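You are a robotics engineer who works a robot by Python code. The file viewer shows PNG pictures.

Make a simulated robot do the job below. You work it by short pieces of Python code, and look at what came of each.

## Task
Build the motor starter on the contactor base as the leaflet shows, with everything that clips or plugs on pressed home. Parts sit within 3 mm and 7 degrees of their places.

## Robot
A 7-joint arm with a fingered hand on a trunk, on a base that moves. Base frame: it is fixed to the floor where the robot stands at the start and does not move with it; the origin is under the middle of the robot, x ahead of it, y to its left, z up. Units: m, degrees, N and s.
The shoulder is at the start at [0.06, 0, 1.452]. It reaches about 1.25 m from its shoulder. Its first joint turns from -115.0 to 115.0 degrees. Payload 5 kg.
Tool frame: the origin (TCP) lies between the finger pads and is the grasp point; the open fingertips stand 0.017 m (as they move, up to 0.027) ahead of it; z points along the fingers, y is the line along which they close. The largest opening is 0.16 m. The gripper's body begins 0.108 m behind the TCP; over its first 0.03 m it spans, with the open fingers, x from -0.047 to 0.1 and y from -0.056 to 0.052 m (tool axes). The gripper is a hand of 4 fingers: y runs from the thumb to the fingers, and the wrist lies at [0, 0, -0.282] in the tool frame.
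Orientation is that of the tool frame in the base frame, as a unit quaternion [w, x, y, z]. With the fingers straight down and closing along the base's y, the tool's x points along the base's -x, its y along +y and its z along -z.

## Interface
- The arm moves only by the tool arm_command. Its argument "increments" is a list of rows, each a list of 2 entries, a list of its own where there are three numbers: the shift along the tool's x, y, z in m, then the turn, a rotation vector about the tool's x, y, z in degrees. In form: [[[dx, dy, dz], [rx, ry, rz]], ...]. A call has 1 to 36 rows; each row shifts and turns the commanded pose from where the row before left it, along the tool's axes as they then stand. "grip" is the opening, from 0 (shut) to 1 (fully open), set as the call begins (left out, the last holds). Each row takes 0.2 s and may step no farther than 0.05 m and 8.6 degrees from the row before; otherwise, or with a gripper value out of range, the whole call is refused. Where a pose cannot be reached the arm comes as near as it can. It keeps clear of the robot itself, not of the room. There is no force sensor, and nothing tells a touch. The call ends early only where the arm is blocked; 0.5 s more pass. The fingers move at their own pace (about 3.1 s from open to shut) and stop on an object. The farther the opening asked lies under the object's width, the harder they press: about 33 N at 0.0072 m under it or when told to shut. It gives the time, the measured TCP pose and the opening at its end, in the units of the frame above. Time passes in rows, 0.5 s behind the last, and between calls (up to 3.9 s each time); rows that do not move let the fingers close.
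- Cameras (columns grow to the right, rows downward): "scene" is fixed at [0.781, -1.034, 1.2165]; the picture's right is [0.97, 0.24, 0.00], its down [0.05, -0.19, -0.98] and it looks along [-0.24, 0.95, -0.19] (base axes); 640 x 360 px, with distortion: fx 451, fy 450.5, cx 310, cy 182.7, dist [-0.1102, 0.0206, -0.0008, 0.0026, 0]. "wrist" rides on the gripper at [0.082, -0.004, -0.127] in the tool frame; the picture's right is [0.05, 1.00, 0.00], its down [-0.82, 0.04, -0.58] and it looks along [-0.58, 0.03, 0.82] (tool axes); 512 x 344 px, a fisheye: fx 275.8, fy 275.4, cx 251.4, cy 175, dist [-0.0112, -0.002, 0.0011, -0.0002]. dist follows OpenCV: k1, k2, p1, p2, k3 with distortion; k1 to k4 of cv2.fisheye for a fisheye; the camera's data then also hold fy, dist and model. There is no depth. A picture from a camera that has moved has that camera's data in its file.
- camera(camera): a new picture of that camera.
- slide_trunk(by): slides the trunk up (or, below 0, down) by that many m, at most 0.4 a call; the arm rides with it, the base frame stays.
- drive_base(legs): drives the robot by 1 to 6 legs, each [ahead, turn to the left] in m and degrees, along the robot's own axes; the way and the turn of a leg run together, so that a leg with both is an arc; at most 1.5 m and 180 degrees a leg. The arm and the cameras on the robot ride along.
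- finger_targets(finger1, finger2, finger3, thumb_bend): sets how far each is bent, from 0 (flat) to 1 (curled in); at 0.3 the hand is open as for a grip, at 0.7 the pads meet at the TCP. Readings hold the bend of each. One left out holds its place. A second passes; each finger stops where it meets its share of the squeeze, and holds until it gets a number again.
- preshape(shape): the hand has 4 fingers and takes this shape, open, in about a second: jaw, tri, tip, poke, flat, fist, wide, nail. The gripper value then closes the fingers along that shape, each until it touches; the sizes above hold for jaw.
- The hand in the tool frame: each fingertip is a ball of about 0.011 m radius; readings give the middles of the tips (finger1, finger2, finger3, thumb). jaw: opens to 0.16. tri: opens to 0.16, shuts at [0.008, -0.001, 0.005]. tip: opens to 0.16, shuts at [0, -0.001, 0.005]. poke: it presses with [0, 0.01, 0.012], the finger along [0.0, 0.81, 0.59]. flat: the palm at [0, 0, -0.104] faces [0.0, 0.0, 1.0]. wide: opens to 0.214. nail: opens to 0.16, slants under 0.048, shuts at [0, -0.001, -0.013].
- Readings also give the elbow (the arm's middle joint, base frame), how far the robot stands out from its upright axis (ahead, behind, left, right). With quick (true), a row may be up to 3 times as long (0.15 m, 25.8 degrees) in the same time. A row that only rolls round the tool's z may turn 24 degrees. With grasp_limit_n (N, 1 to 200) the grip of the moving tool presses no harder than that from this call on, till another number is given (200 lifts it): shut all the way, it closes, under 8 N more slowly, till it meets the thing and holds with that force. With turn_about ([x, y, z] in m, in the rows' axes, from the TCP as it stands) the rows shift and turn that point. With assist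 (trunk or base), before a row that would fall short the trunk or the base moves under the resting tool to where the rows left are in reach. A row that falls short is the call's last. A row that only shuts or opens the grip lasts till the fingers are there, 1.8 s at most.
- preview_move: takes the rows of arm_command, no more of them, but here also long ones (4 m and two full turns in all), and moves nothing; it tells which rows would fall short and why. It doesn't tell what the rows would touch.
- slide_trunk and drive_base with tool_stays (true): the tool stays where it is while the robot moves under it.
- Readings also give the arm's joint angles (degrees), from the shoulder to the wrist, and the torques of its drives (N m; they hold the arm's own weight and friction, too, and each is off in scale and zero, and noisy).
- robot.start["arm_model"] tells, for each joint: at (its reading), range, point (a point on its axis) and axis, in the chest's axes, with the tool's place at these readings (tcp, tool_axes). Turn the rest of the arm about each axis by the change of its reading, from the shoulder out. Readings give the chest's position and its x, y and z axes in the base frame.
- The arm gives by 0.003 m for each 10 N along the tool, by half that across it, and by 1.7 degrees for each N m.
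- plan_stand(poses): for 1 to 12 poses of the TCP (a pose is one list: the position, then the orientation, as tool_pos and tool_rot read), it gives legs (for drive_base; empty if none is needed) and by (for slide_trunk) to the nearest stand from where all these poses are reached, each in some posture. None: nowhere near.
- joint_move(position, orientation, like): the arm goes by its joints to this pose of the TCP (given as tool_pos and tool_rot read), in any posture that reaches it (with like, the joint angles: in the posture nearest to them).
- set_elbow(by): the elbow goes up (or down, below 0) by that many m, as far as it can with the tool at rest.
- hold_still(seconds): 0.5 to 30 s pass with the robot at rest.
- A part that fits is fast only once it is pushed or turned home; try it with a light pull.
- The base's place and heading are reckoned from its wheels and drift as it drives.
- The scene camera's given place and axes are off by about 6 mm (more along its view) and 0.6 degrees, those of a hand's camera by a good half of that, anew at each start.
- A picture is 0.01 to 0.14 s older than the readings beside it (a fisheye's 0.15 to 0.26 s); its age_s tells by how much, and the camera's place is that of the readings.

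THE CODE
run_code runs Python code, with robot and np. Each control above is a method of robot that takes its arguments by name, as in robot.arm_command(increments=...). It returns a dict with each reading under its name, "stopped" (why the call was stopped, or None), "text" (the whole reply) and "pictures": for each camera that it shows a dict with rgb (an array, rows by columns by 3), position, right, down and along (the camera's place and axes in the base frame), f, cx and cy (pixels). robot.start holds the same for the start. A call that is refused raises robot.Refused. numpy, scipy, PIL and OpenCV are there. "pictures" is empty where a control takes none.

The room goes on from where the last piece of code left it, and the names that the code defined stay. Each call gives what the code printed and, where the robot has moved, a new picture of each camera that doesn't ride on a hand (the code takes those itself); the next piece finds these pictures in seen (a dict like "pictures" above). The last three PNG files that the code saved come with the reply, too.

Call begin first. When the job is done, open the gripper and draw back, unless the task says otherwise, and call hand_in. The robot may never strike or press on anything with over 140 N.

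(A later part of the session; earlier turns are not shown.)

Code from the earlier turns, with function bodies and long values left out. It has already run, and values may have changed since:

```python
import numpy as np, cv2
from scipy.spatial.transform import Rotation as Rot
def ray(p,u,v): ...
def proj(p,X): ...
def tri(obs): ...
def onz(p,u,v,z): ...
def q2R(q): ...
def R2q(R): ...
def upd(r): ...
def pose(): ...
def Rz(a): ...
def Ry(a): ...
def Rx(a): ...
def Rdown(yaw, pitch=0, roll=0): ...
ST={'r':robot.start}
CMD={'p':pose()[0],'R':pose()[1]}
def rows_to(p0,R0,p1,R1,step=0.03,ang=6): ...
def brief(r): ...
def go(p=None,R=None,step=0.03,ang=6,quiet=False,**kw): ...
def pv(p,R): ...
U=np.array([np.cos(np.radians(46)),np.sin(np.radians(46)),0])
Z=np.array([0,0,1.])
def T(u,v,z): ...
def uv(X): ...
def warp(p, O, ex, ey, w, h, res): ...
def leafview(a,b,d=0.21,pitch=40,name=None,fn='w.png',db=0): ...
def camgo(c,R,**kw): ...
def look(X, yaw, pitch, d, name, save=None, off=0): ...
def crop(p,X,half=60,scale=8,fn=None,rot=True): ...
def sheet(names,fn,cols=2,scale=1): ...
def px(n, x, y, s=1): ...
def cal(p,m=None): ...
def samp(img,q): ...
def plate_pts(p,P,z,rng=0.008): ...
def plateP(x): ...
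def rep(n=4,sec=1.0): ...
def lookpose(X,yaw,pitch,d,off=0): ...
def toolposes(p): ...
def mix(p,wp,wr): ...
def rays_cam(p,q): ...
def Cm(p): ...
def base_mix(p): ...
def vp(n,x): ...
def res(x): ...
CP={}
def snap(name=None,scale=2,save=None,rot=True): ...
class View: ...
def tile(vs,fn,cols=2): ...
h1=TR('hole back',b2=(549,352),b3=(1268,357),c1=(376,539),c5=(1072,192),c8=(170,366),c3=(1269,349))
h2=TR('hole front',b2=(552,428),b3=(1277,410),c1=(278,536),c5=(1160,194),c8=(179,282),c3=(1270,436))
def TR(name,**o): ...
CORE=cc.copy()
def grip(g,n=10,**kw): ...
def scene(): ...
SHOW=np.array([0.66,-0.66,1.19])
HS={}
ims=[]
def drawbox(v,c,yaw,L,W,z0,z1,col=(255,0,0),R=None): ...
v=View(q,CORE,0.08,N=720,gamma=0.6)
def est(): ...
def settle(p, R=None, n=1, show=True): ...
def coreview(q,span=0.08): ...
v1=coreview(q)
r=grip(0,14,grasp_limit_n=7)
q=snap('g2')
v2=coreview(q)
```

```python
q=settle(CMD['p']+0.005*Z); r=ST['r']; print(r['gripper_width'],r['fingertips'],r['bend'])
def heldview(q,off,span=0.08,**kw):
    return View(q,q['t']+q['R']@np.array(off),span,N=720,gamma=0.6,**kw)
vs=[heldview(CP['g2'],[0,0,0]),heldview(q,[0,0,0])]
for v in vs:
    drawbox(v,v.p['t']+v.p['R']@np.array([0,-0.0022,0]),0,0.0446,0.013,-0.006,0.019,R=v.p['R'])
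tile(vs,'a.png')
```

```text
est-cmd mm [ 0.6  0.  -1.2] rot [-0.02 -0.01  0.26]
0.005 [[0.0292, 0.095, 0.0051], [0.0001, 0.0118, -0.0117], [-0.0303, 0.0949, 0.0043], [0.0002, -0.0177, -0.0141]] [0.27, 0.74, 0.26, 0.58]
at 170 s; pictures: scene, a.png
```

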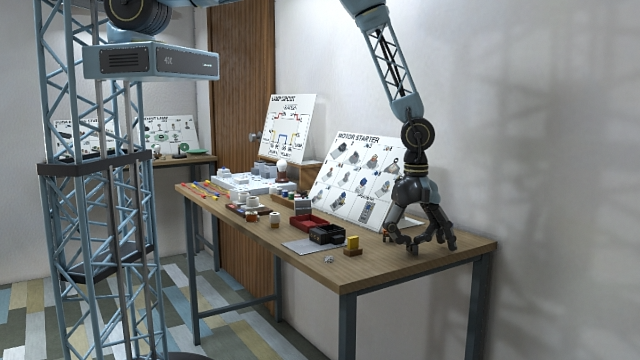

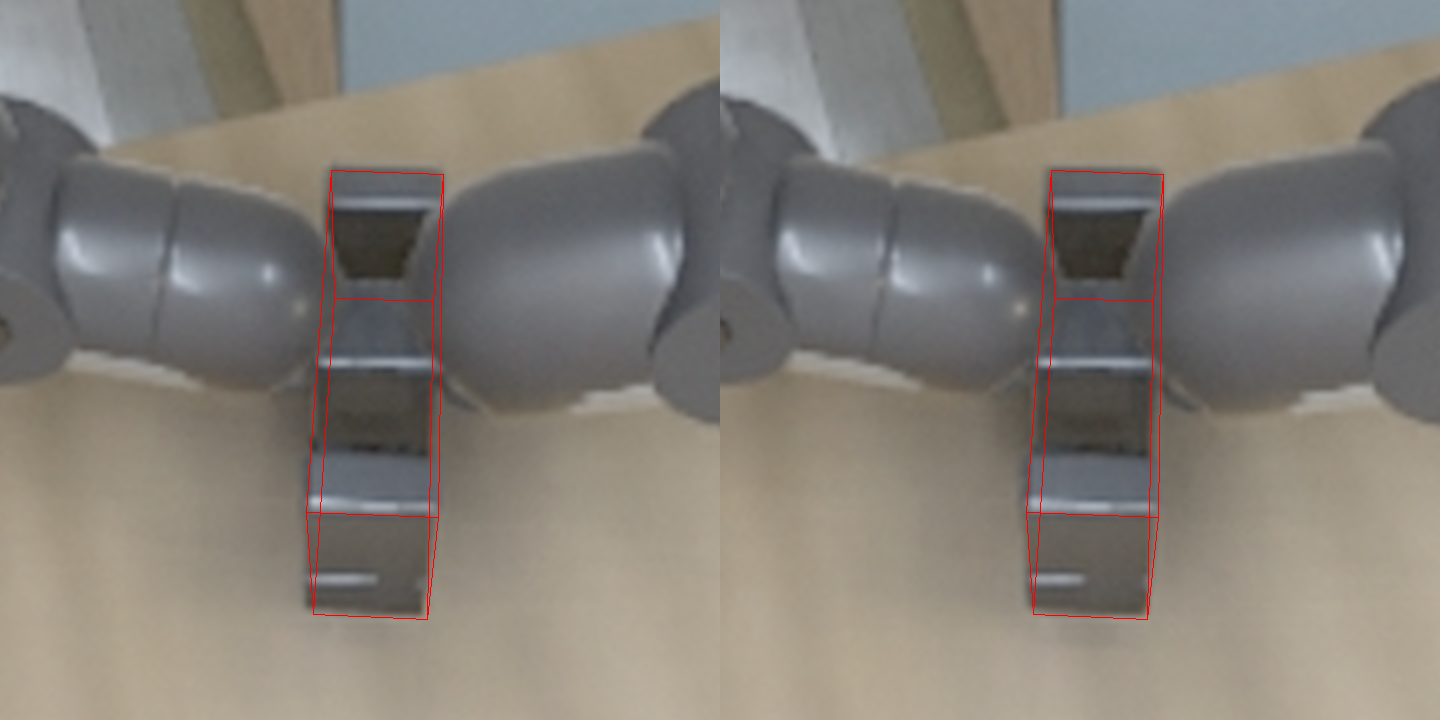

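```python
BYAW=45.6
BC=T(0.4653,-0.2976,0); BU=Rz(BYAW)@np.array([1.,0,0]); BV=np.cross(Z,BU)
def Bp(u,v,z): return BC+u*BU+v*BV+z*Z
def toB(X): d=np.array(X)-BC; return np.array([d@BU,d@BV,d[2]])
def drawbase(v,col=(0,255,0),ribs=True,dx=np.zeros(3)):
    def poly(u0,u1,v0,v1,z):
        P=[Bp(u0,v0,z)+dx,Bp(u1,v0,z)+dx,Bp(u1,v1,z)+dx,Bp(u0,v1,z)+dx]
        for i in range(4): v.line(P[i],P[(i+1)%4],col)
    poly(-0.0485,0.0324,-0.0285,0.0285,0.8568); poly(-0.0268,0.0268,-0.0234,0.0234,0.8609)
    if ribs:
        for u in (-0.0093,0.0093): poly(u-0.0015,u+0.0015,-0.0234,0.0234,0.8355)
    v.dot(np.array([h1,h2])+dx,col)
go(CMD['p']+0.07*Z,step=0.01)
RB=Rdown(BYAW-90); off=np.array([0,-0.0021,0])
go(Bp(0,0,0.92)-RB@off,RB,step=0.02,ang=4)
q=settle(Bp(0,0,0.89)-RB@off); r=ST['r']; print(r['gripper_width'],r['fingertips'])
def both(q,span=0.11):
    v0=View(q,Bp(0,0,0.855),span,N=760,gamma=0.6,gain=1.3); v=View(q,Bp(0,0,0.855),span,N=760,gamma=0.6,gain=1.3); drawbase(v)
    drawbox(v,q['t']+q['R']@off,0,0.0446,0.013,-0.0062,0.0188,R=q['R']); tile([v0,v],'a.png'); return v
both(q)
```

```text
t 171.4 uvz [ 0.5821 -0.499   0.9159] err mm [-0.3  0.6 -0.6] rot err [-0.11 -0.02  0.4 ] w 0.005 stop None
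t 174.2 uvz [ 0.4673 -0.2978  0.9194] err mm [-0.1 -0.1 -0.6] rot err [ 0.09 -0.21  0.24] w 0.005 stop None
est-cmd mm [-0.1 -0.  -0.2] rot [ 0.1  -0.11  0.07]
0.005 [[0.0292, 0.095, 0.0051], [0.0001, 0.0118, -0.0117], [-0.0303, 0.0949, 0.0043], [0.0002, -0.0177, -0.0141]]
at 175 s; pictures: scene, a.png
```

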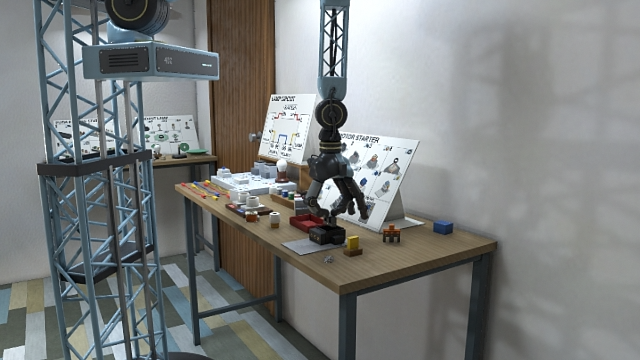

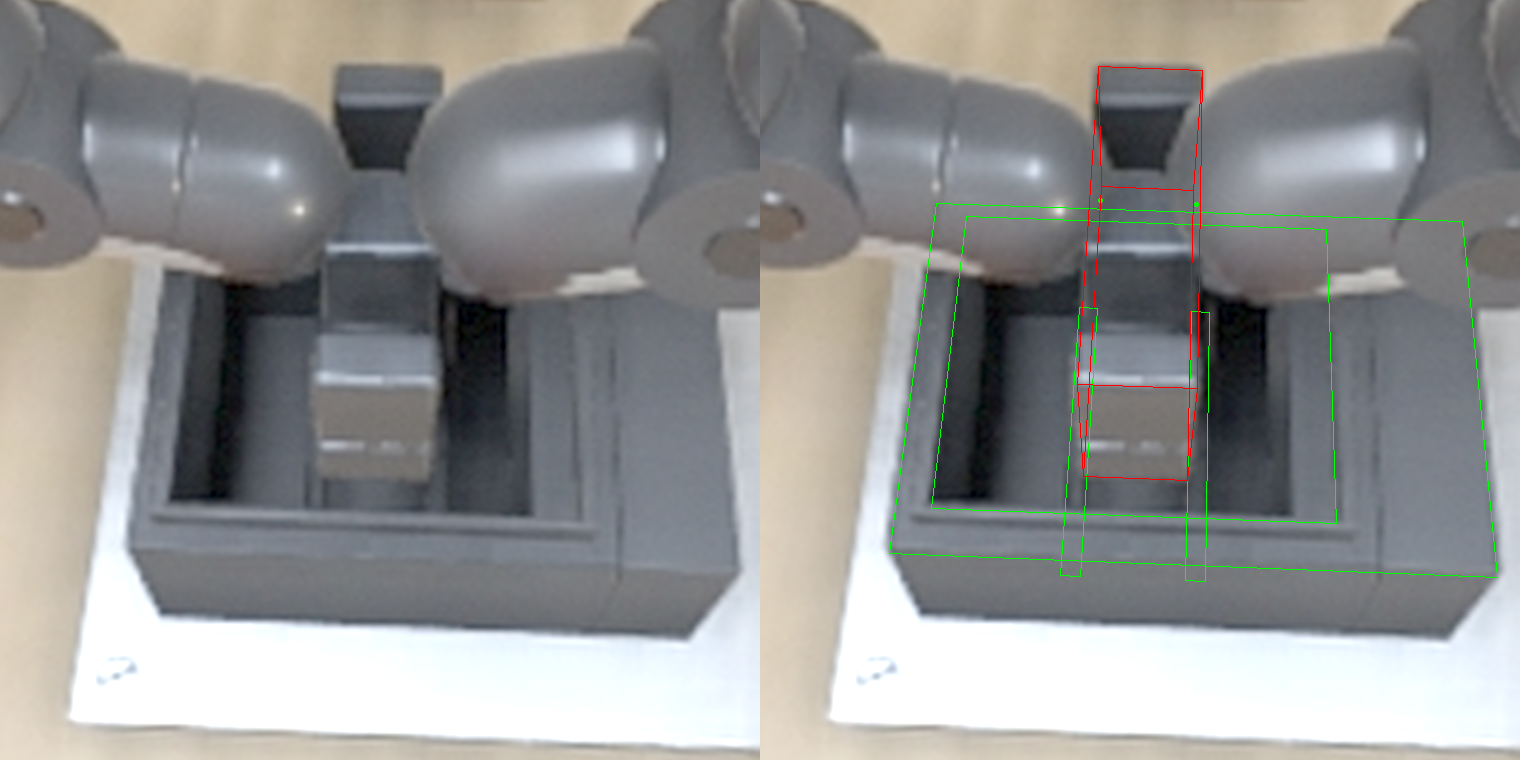

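```python
go(Bp(0,-0.0002,0.873)-RB@off,step=0.004)
q=settle(CMD['p']); v1=both(q,0.09)
go(Bp(0,-0.0002,0.861)-RB@off,step=0.003)
q=settle(CMD['p']); v2=both(q,0.09); r=ST['r']; print(r['gripper_width'],r['fingertips'])
tile([v1,v2],'b.png')
```

```text
t 176.5 uvz [ 0.4664 -0.2977  0.8717] err mm [-1.   0.1 -1.3] rot err [ 0.26 -0.02  0.09] w 0.005 stop None
est-cmd mm [-0.1 -0.2 -0.5] rot [ 0.14 -0.08  0.07]
t 178.5 uvz [ 0.4672 -0.2975  0.8598] err mm [-0.2  0.3 -1.2] rot err [ 0.19 -0.17  0.09] w 0.005 stop None
est-cmd mm [-0.1  0.1 -0.1] rot [ 0.16 -0.09  0.06]
0.005 [[0.0292, 0.095, 0.0051], [0.0001, 0.0118, -0.0117], [-0.0303, 0.0949, 0.0043], [0.0002, -0.0177, -0.0141]]
at 179 s; pictures: scene, a.png, b.png
```

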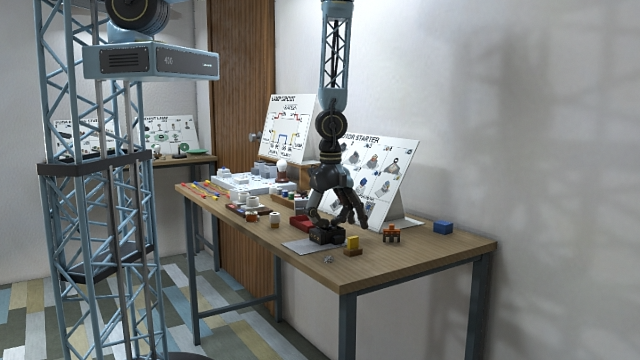

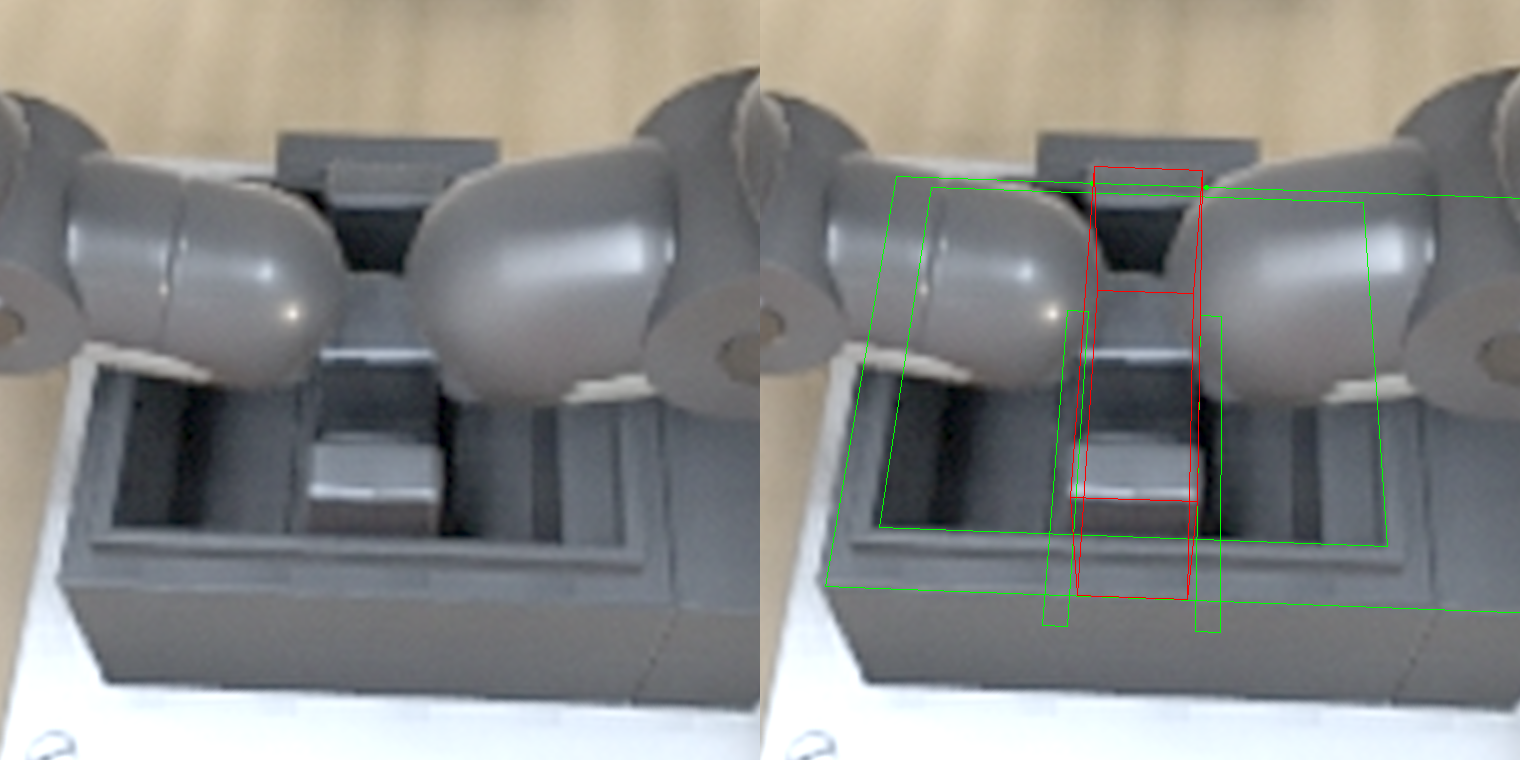

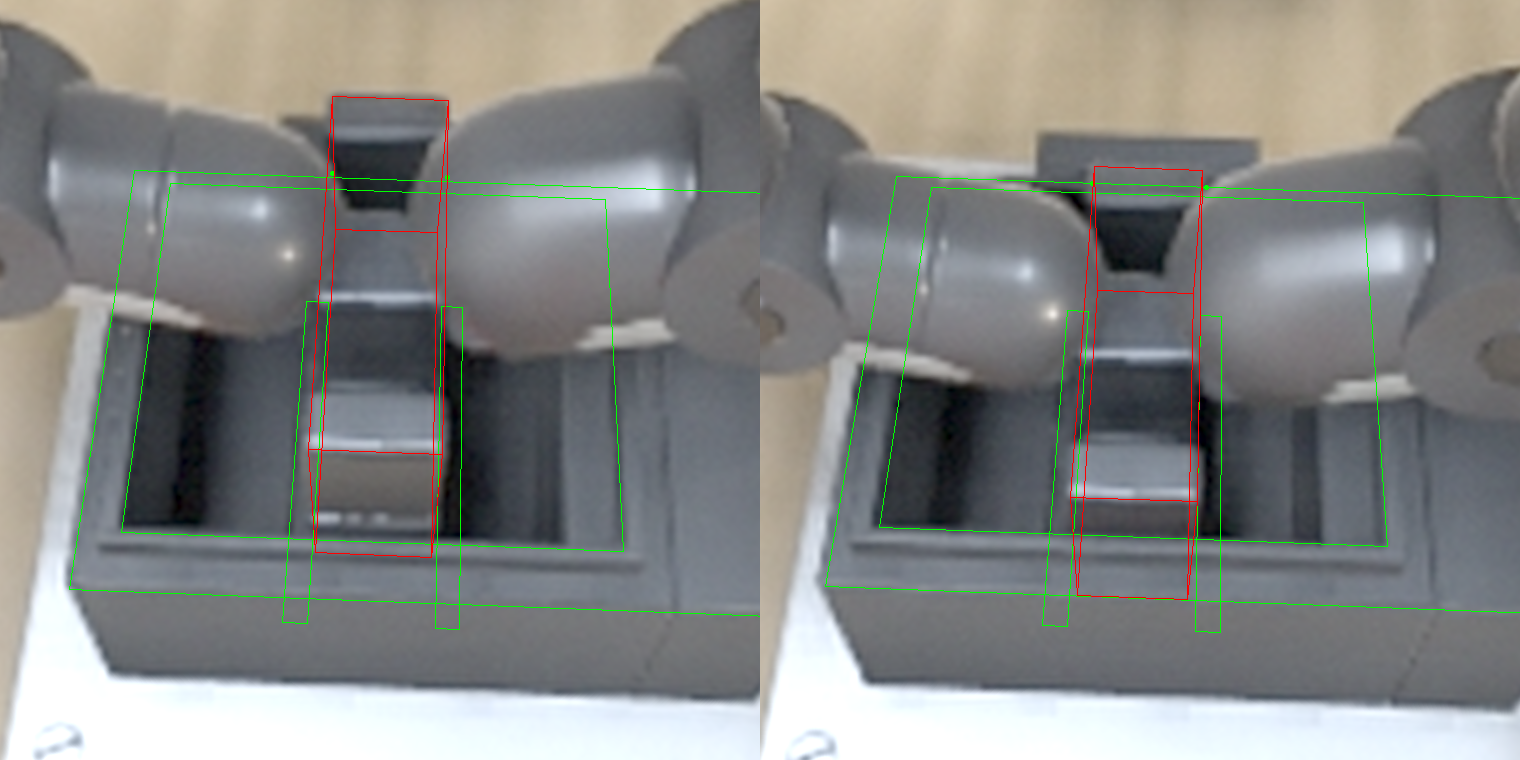

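```python
vs=[]
for zz in (0.858,0.856):
    go(Bp(0.0002,-0.0002,zz)-RB@off,step=0.002,quiet=True)
    q=settle(CMD['p']); vs.append(both(q,0.09)); r=ST['r']; print(r['gripper_width'],r['fingertips'],r['joint torques'])
tile(vs,'a.png')
```

```text
est-cmd mm [0.2 0.4 0.7] rot [ 0.16 -0.1   0.07]
0.005 [[0.0292, 0.095, 0.0051], [0.0001, 0.0118, -0.0117], [-0.0303, 0.0949, 0.0043], [0.0002, -0.0177, -0.0141]] [1.67, -42.76, -0.82, -0.02, -0.2, -0.04, -0.24]
est-cmd mm [-0.   0.   0.2] rot [ 0.17 -0.1   0.08]
0.005 [[0.0292, 0.095, 0.0051], [0.0001, 0.0118, -0.0117], [-0.0303, 0.0949, 0.0043], [0.0002, -0.0177, -0.0141]] [0.58, -42.28, 1.18, 0.17, -0.21, 0.02, 0.05]
at 182 s; pictures: scene, a.png
```

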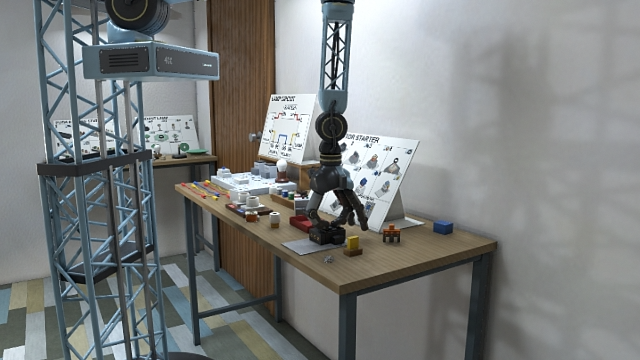

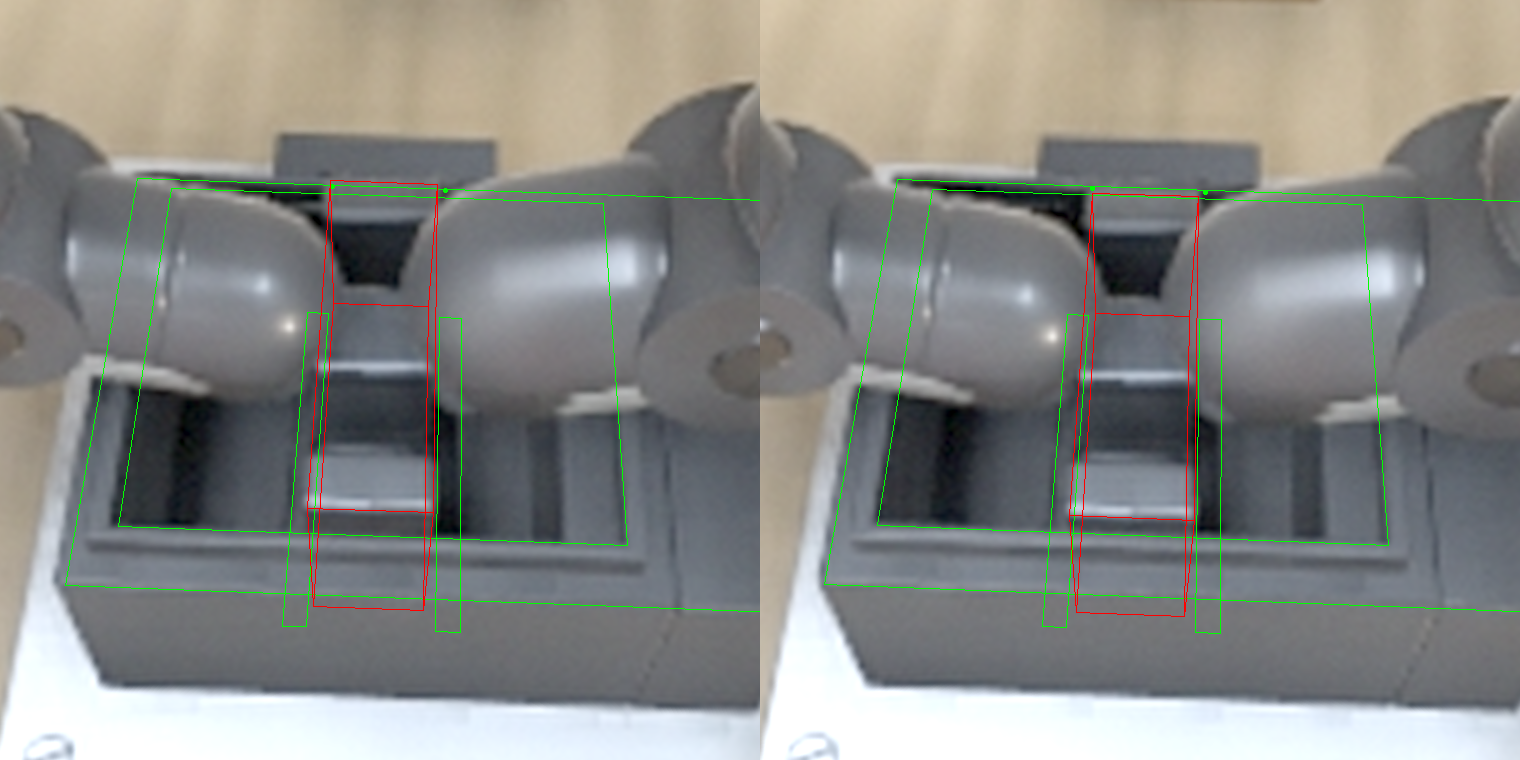

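```python
r=grip(0.07,6); print(r['gripper_width'],r['fingertips'])
go(CMD['p']+0.04*Z,step=0.008); grip(0.5,8)
vs=[]
for nm,yaw,pit in [('s2a',-44,-10),('s2b',46,-10)]:
    q=look(Bp(0,0,0.85),yaw,pit,0.215,nm,off=8); v=View(q,Bp(0,0,0.85),0.09,N=760,gamma=0.6,gain=1.4); drawbase(v,ribs=False); drawbox(v,BC[:2],BYAW+90,0.0446,0.013,0.829,0.854); vs.append(v)
tile(vs,'a.png')
```

```text
0.0124 [[0.0292, 0.095, 0.0051], [0.0001, 0.0144, -0.0103], [-0.0303, 0.0949, 0.0043], [0.0006, -0.0214, -0.0136]]
t 185.6 uvz [ 0.4669 -0.298   0.8954] err mm [-0.7 -0.2 -0.6] rot err [ 0.19 -0.17  0.09] w 0.0114 stop None
t 190.2 uvz [ 0.469  -0.2929  0.9149] err mm [-0.3 -0.5 -1.1] rot err [-0.18 -0.14  0.28] w 0.0816 stop None
t 194.4 uvz [ 0.4596 -0.2941  0.9153] err mm [-0.5 -0.5 -0.7] rot err [ 0.13 -0.07  0.33] w 0.0816 stop None
at 194 s; pictures: scene, a.png
```

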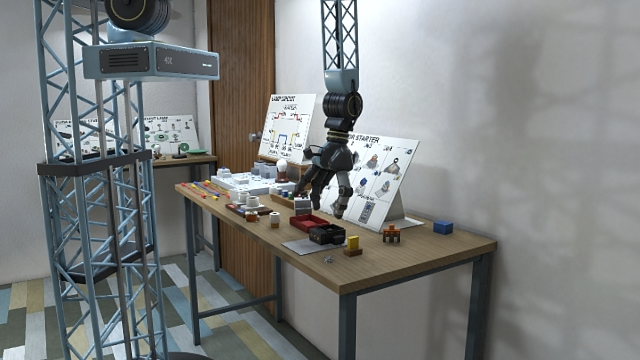

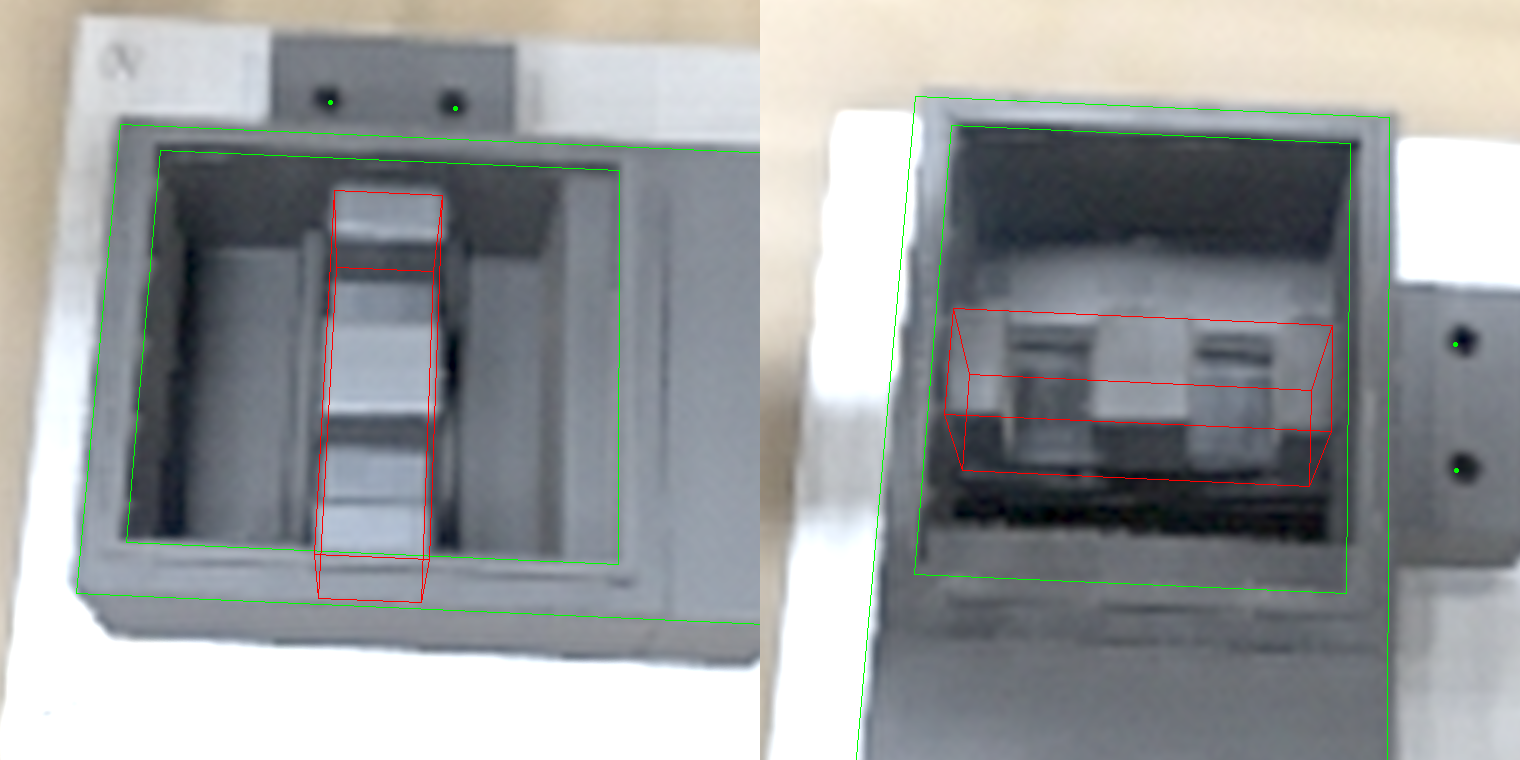

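```python
go(CMD['p']+0.04*Z); upd(robot.preshape(shape='wide'))
X2,e=tri([(CP['ov2'],)+px('ov2',686,614,2)[1:],(CP['ov3'],)+px('ov3',276,585,2)[1:],(CP['ov4'],)+px('ov4',8,597,2)[1:]]); print(uv(X2),e)
X2[2]=0.835
go(T(0.42,-0.05,0.96),Rdown(46))
for i,(yaw,pit,d,off_) in enumerate([(30,-5,0.23,10),(-50,5,0.25,0),(-134,5,0.25,0),(110,0,0.24,5)]):
    if i==3: go(T(0.40,-0.02,0.95),Rdown(-10))
    look(X2,yaw,pit,d,'o%d'%i,off=off_)
VS={n:View(n,X2,0.075,N=720,gamma=0.9) for n in ['o0','o1','o2','o3']}
tile(list(VS.values()),'a.png',2); sheet(list(VS),'b.png',2)
```

```text
t 195.1 uvz [ 0.4599 -0.2934  0.9549] err mm [-0.2  0.2 -1.1] rot err [ 0.13 -0.07  0.33] w 0.0816 stop None
[0.3681 0.0046 0.8511] [0.001, 0.0013, 0.0023]
t 198.4 uvz [ 0.4198 -0.05    0.9586] err mm [-0.2 -0.  -1.4] rot err [-0.02  0.26  0.26] w 0.2128 stop None
t 200.1 uvz [0.3579 0.0102 0.9161] err mm [-2.5 -0.8 -1. ] rot err [-0.07  0.03  0.16] w 0.2128 stop None
t 203.7 uvz [0.3772 0.0727 0.9058] err mm [-2.2 -0.  -0.5] rot err [ 0.37 -0.15  0.41] w 0.2128 stop None
t 207.5 uvz [0.4355 0.0002 0.9065] err mm [-1.6 -0.4  0.2] rot err [-0.25 -0.03  0.21] w 0.2128 stop None
t 212.3 uvz [ 0.3981 -0.018   0.9491] err mm [-1.9  2.  -0.9] rot err [-0.11 -0.23  0.24] w 0.2128 stop None
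t 217.3 uvz [ 0.3457 -0.0291  0.9146] err mm [-1.7 -0.3 -0.6] rot err [0.23 0.04 0.11] w 0.2128 stop None
at 217 s; pictures: scene, a.png, b.png
```

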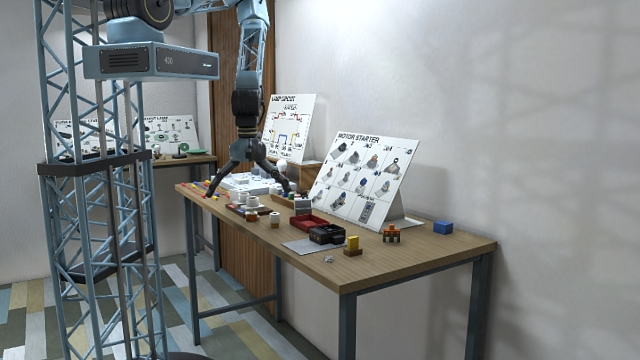

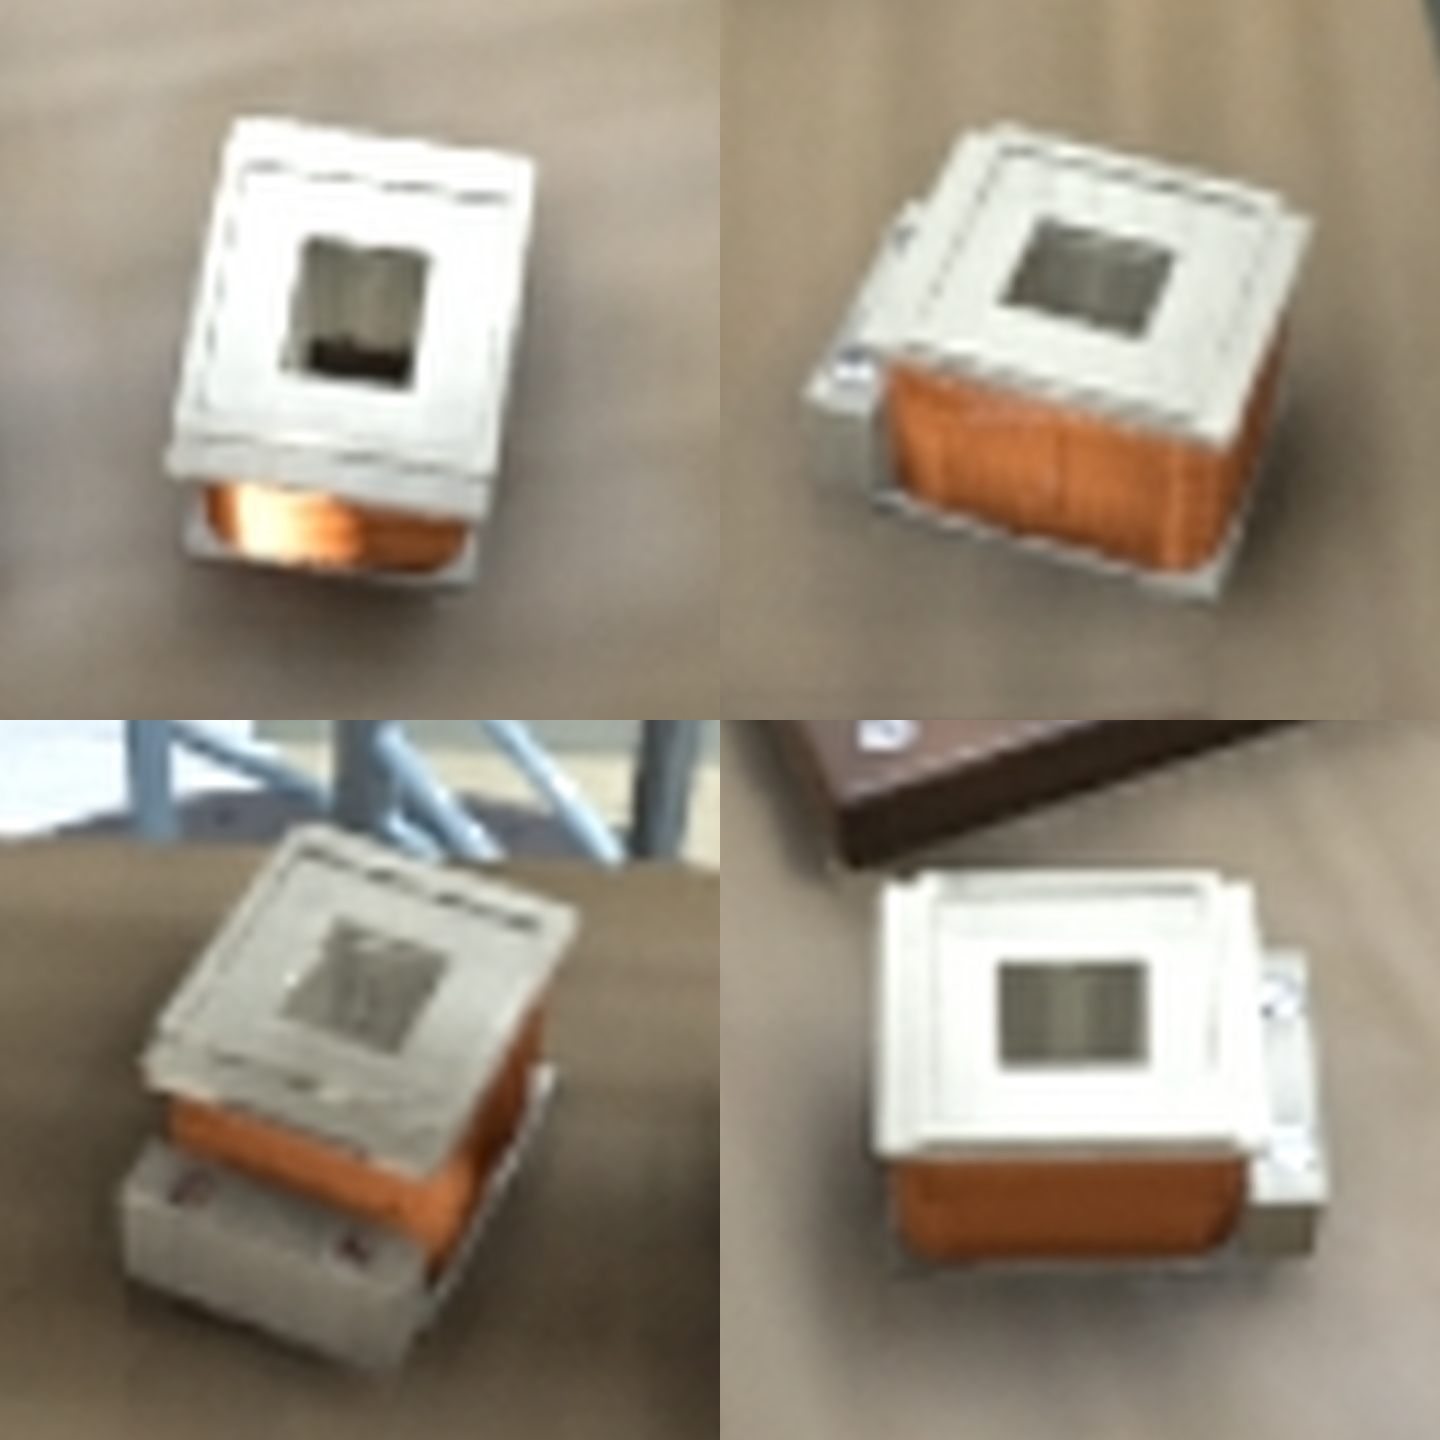

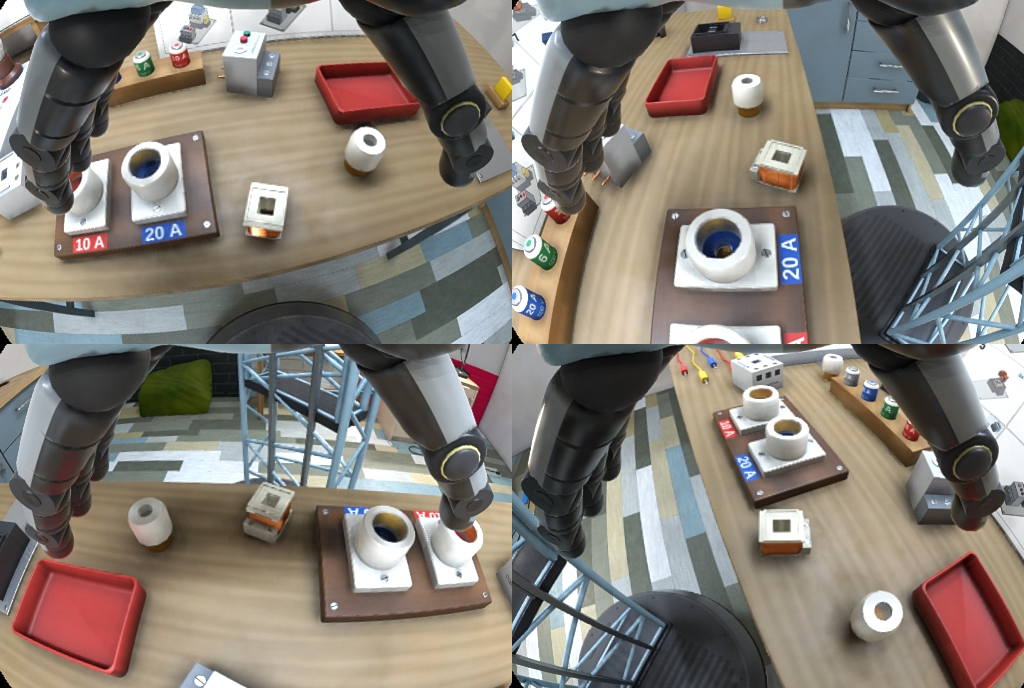

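```python
H=[TR('hBL',o0=(303,235),o1=(1002,303),o2=(402,1053),o3=(1147,961)),
TR('hBR',o0=(429,250),o1=(1040,217),o2=(284,1012),o3=(1147,1065)),
TR('hFR',o0=(412,392),o1=(1174,248),o2=(330,916),o3=(998,1066)),
TR('hFL',o0=(277,372),o1=(1144,338),o2=(450,951),o3=(998,961))]
F=[TR('BL',o0=(236,118),o1=(885,355),o2=(435,1168),o3=(1250,885)),
TR('BR',o0=(534,160),o1=(968,130),o2=(140,1064),o3=(1267,1146)),
TR('FR',o0=(487,505),o1=(1313,220),o2=(298,826),o3=(878,1148)),
TR('FL',o0=(167,460),o1=(1226,440),o2=(578,908),o3=(884,884))]
def quad(Q):
    Q=np.array(Q); a=(Q[0]+Q[1]-Q[2]-Q[3])/2; b=(Q[0]+Q[3]-Q[1]-Q[2])/2
    y1=np.degrees(np.arctan2(a[1],a[0])); y2=(np.degrees(np.arctan2(b[1],b[0]))-90-y1+180)%360-180+y1
    print('c',uv(Q.mean(0))*1000,'yaw',round(y1,1),round(y2,1),'L',np.linalg.norm(a)*1000,'W',np.linalg.norm(b)*1000); return Q.mean(0),(y1+y2)/2
quad(H); COIL,CY=quad(F)
O=[TR('tBL',o1=(806,400),o3=(1302,952)),TR('tBR',o1=(905,205),o2=(122,1195),o3=(1328,1200)),TR('botFL',o0=(185,552),o1=(1214,598),o2=(556,1072)),TR('botFR',o0=(475,586),o3=(890,1272)),
TR('rimBR',o1=(1000,122),o2=(156,1026),o3=(1232,1135)),TR('rimFL',o0=(175,425),o3=(920,870)),TR('rimFR',o0=(494,468),o1=(1283,196),o3=(912,1135))]
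for X in O: print((Rz(-CY)@(X-COIL))*1000)
```

```text
hBL [376.6   8.2 848.6] [0.7 0.3 0.5 0.8]
hBR [371.9  -3.4 848.8] [0.8 0.3 0.4 0.8]
hFR [358.3   1.6 848.8] [0.4 0.5 0.8 0.6]
hFL [362.9  13.6 848.9] [0.9 0.3 0.6 0.5]
BL [390.   12.3 848. ] [1.8 2.3 0.4 0.5]
BR [378.8 -16.5 848.6] [1.1 0.2 0.3 0.9]
FR [344.5  -2.2 848.5] [1.3 0.7 0.8 0.9]
FL [356.3  26.6 849.1] [0.9 0.5 0.4 0.6]
c [367.4176   5.025  848.7505] yaw 25.1 24.2 L 14.61458007283279 W 12.691484355951207
c [367.3884   5.053  848.5461] yaw 23.2 24.2 L 36.91959243491682 W 30.95301100876148
tBL [396.5   9.2 835.9] [0. 0.]
tBR [385.3 -18.6 835.6] [0.5 0.4 0.2]
botFL [355.7  26.6 822.8] [0.1 0.2 0.3]
botFR [344.   -2.4 823.5] [0.7 0.7]
rimBR [375.1 -15.3 850.3] [0.3 0.2 0.5]
rimFL [359.4  25.  851.4] [0.3 0.3]
rimFR [347.5  -3.1 850.9] [1.  0.4 0.7]
[ 25.3308  14.8479 -12.6885]
[ 25.5143 -15.057  -12.955 ]
[-19.0093  15.5222 -25.7456]
[-18.7942 -15.7271 -25.0888]
[ 14.8775 -15.9046   1.7835]
[-14.9478  15.4112   2.8345]
[-15.3626 -15.0895   2.3778]
at 217 s; pictures: none, as the robot has not moved
```

```python
CY=24.0
go(T(0.37,0.0,0.95),Rdown(20)); upd(robot.preshape(shape='nail')); r=grip(0.26,14); print(r['gripper_width'],r['fingertips'])
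RC=Rdown(CY-90)
go(np.r_[COIL[:2],0.93]+RC@np.array([0,0.001,0]),RC)
q=settle(np.r_[COIL[:2],0.875]+RC@np.array([0,0.001,0]))
def drawcoil(v,c,R,col=(255,0,0)):
    # c: centre of flange top; R: x=back, z=up
    drawbox(v,c,0,0.037,0.031,-0.002,0,col,R=R); drawbox(v,c,0,0.0146,0.0127,0,0,col,R=R); drawbox(v,c,0,0.037,0.031,-0.0266,-0.0266,col,R=R)
    drawbox(v,c+R@np.array([0.022,0,0]),0,0.007,0.03,-0.0266,-0.0128,col,R=R)
v=View(q,COIL,0.10,N=760); drawcoil(v,COIL,Rz(CY)); v.im.save('a.png'); snap(save='w.png');
```

```text
t 220.7 uvz [ 0.3685 -0.0004  0.9503] err mm [-1.5 -0.4  0.3] rot err [ 0.07  0.09 -0.08] w 0.2128 stop None
0.04 [[0.0305, 0.1239, -0.0133], [0.0001, 0.031, -0.0119], [-0.0296, 0.124, -0.0133], [0.0006, -0.0339, -0.0134]]
t 230.7 uvz [0.369  0.0034 0.9302] err mm [ 0.7 -1.3  0.2] rot err [ 0.27 -0.18  0.08] w 0.04 stop None
est-cmd mm [-0.7 -0.6  0.3] rot [ 0.09 -0.13  0.1 ]
at 232 s; pictures: scene, a.png, w.png
```

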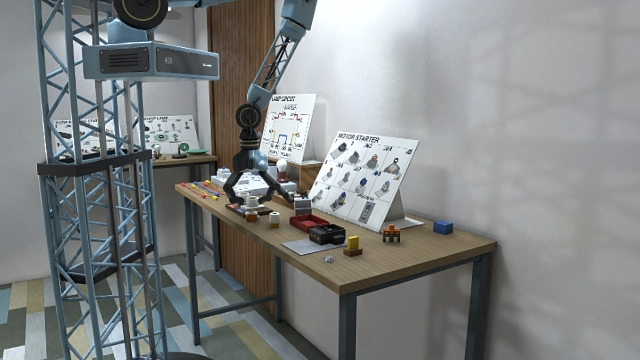

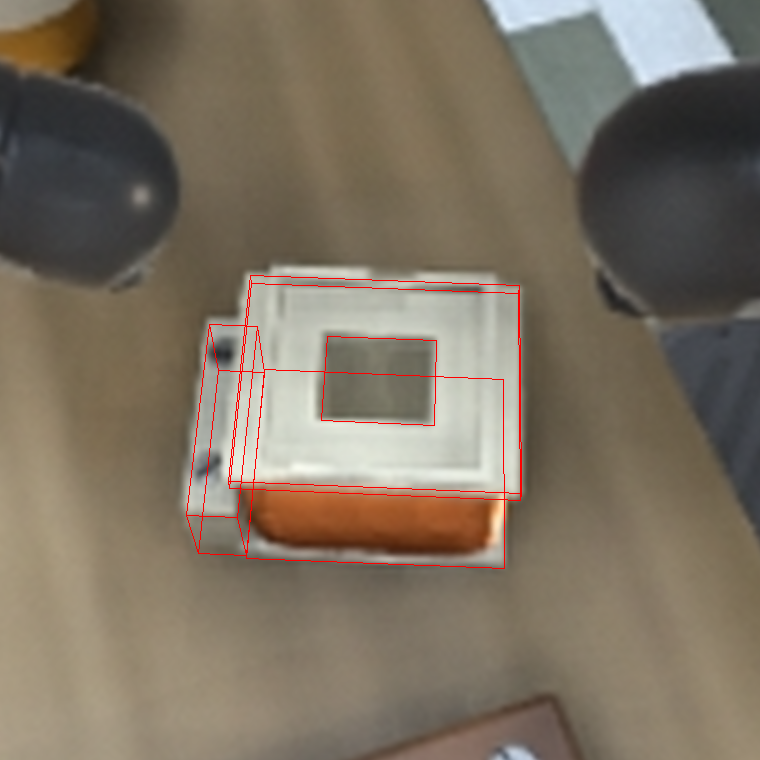

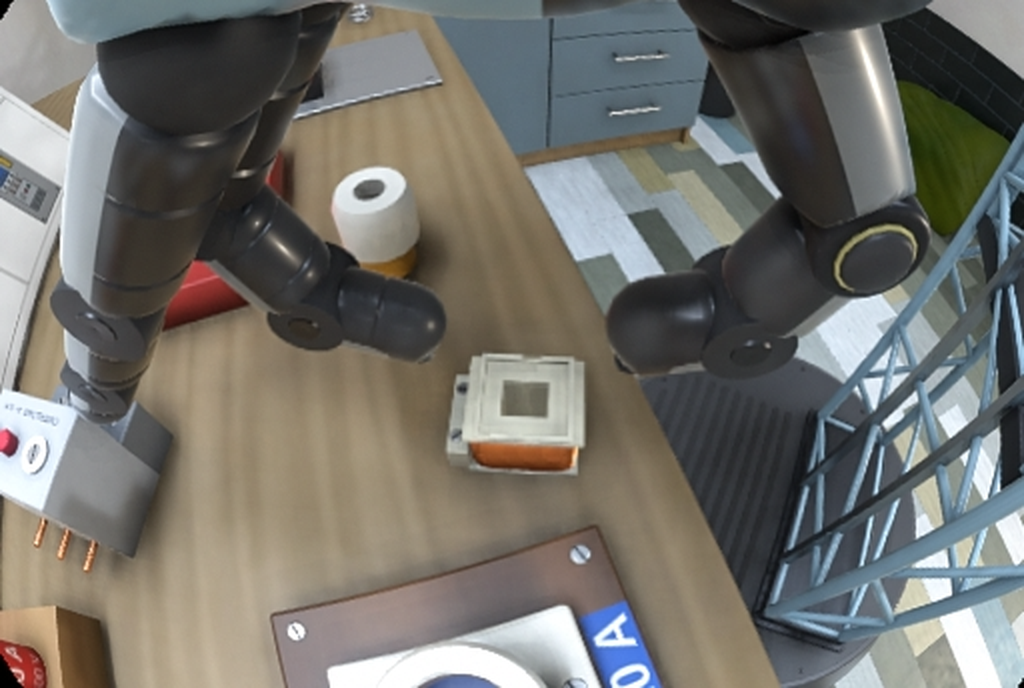

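```python
def disp(q,x,y,s=2): return (q,511-((x+0.5)/s-0.5),343-((y+0.5)/s-0.5))
for xy in [(135,555),(173,437)]: print('relay corner',uv(onz(*disp(q,*xy),0.822)))
print('board corner',uv(onz(*disp(q,272,615),0.834)))
for t_ in q['tips']: print(uv(q['t']+q['R']@t_))
```

```text
relay corner [0.5307 0.0117 0.822 ]
relay corner [ 0.5085 -0.0365  0.822 ]
board corner [0.4678 0.0474 0.834 ]
[ 0.4939 -0.0138  0.8889]
[ 0.3964 -0.0074  0.8873]
[ 0.4716 -0.0696  0.8888]
[0.3363 0.0173 0.8887]
at 232 s; pictures: none, as the robot has not moved
```

```python
pc=np.r_[COIL[:2],0.8435]+RC@np.array([0,0.0012,0])+T(0.0005,0.0004,0)
go(pc,step=0.008,quiet=True); q=settle(pc); 
v1=View(q,COIL,0.08,N=500); drawcoil(v1,COIL,Rz(CY))
r=grip(0,14,grasp_limit_n=7); print(r['gripper_width'],r['fingertips'])
q=snap('g3'); v2=View(q,COIL,0.08,N=500); drawcoil(v2,COIL,Rz(CY))
cin=q['R'].T@(COIL-q['t']); Rin=q['R'].T@Rz(CY); print(cin)
q=settle(pc+0.005*Z); v3=View(q,COIL+0.005*Z,0.08,N=500); drawcoil(v3,q['t']+q['R']@cin,q['R']@Rin)
tile([v1,v2,v3],'a.png',3)
```

```text
est-cmd mm [-0.5 -0.7  0.3] rot [ 0.1  -0.14  0.07]
0.0293 [[0.0294, 0.1139, -0.0053], [-0.0002, 0.0243, -0.0112], [-0.0301, 0.1058, -0.0024], [0.0009, -0.0287, -0.0149]]
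[ 0.0003 -0.0014 -0.0046]
est-cmd mm [-0.7 -0.6 -0.2] rot [ 0.08 -0.12  0.09]
at 239 s; pictures: scene, a.png
```

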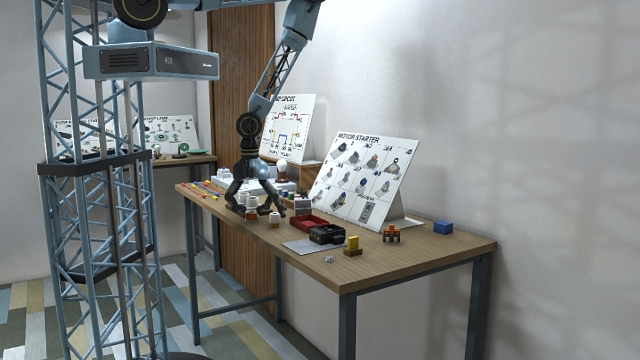

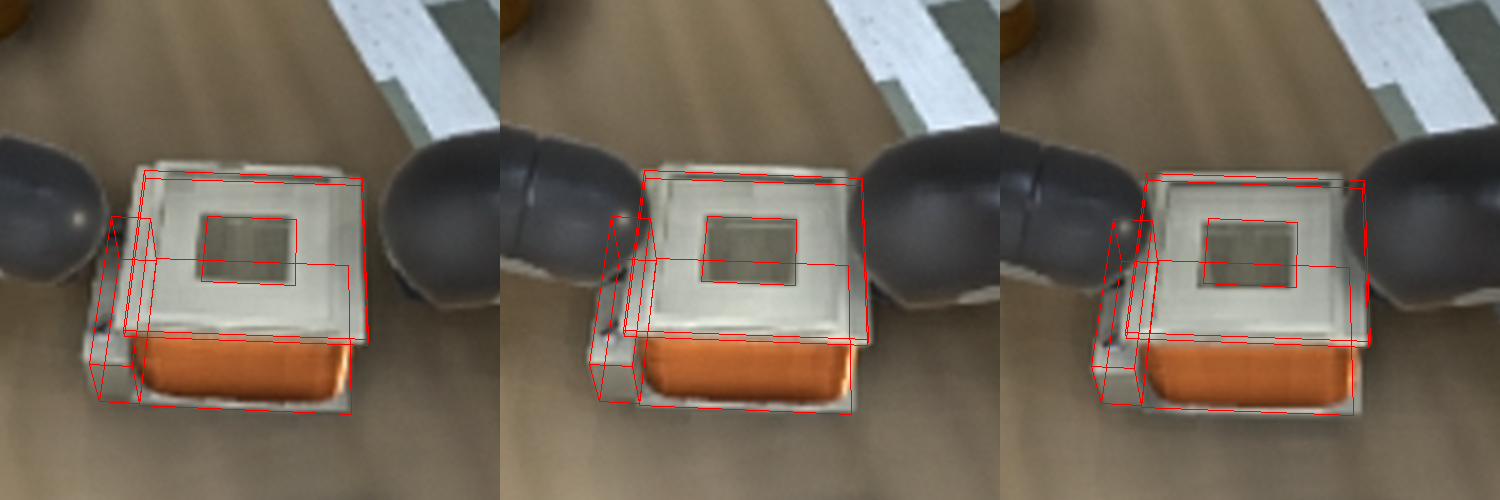

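```python
upd(robot.hold_still(seconds=1.5)); r=ST['r']; print(r['gripper_width'],r['fingertips'])
q=snap('g4'); 
VS={'g3':View('g3',CP['g3']['t']+CP['g3']['R']@np.array([0,0,0.003]),0.06,N=760,gamma=1.0),'g4':View(q,q['t']+q['R']@np.array([0,0,0.003]),0.06,N=760,gamma=1.0)}
tile(list(VS.values()),'a.png')
```

```text
0.0272 [[0.03, 0.0956, 0.0043], [-0.0002, 0.0236, -0.0102], [-0.0298, 0.0948, 0.0038], [-0.0003, -0.0274, -0.0138]]
at 240 s; pictures: scene, a.png
```

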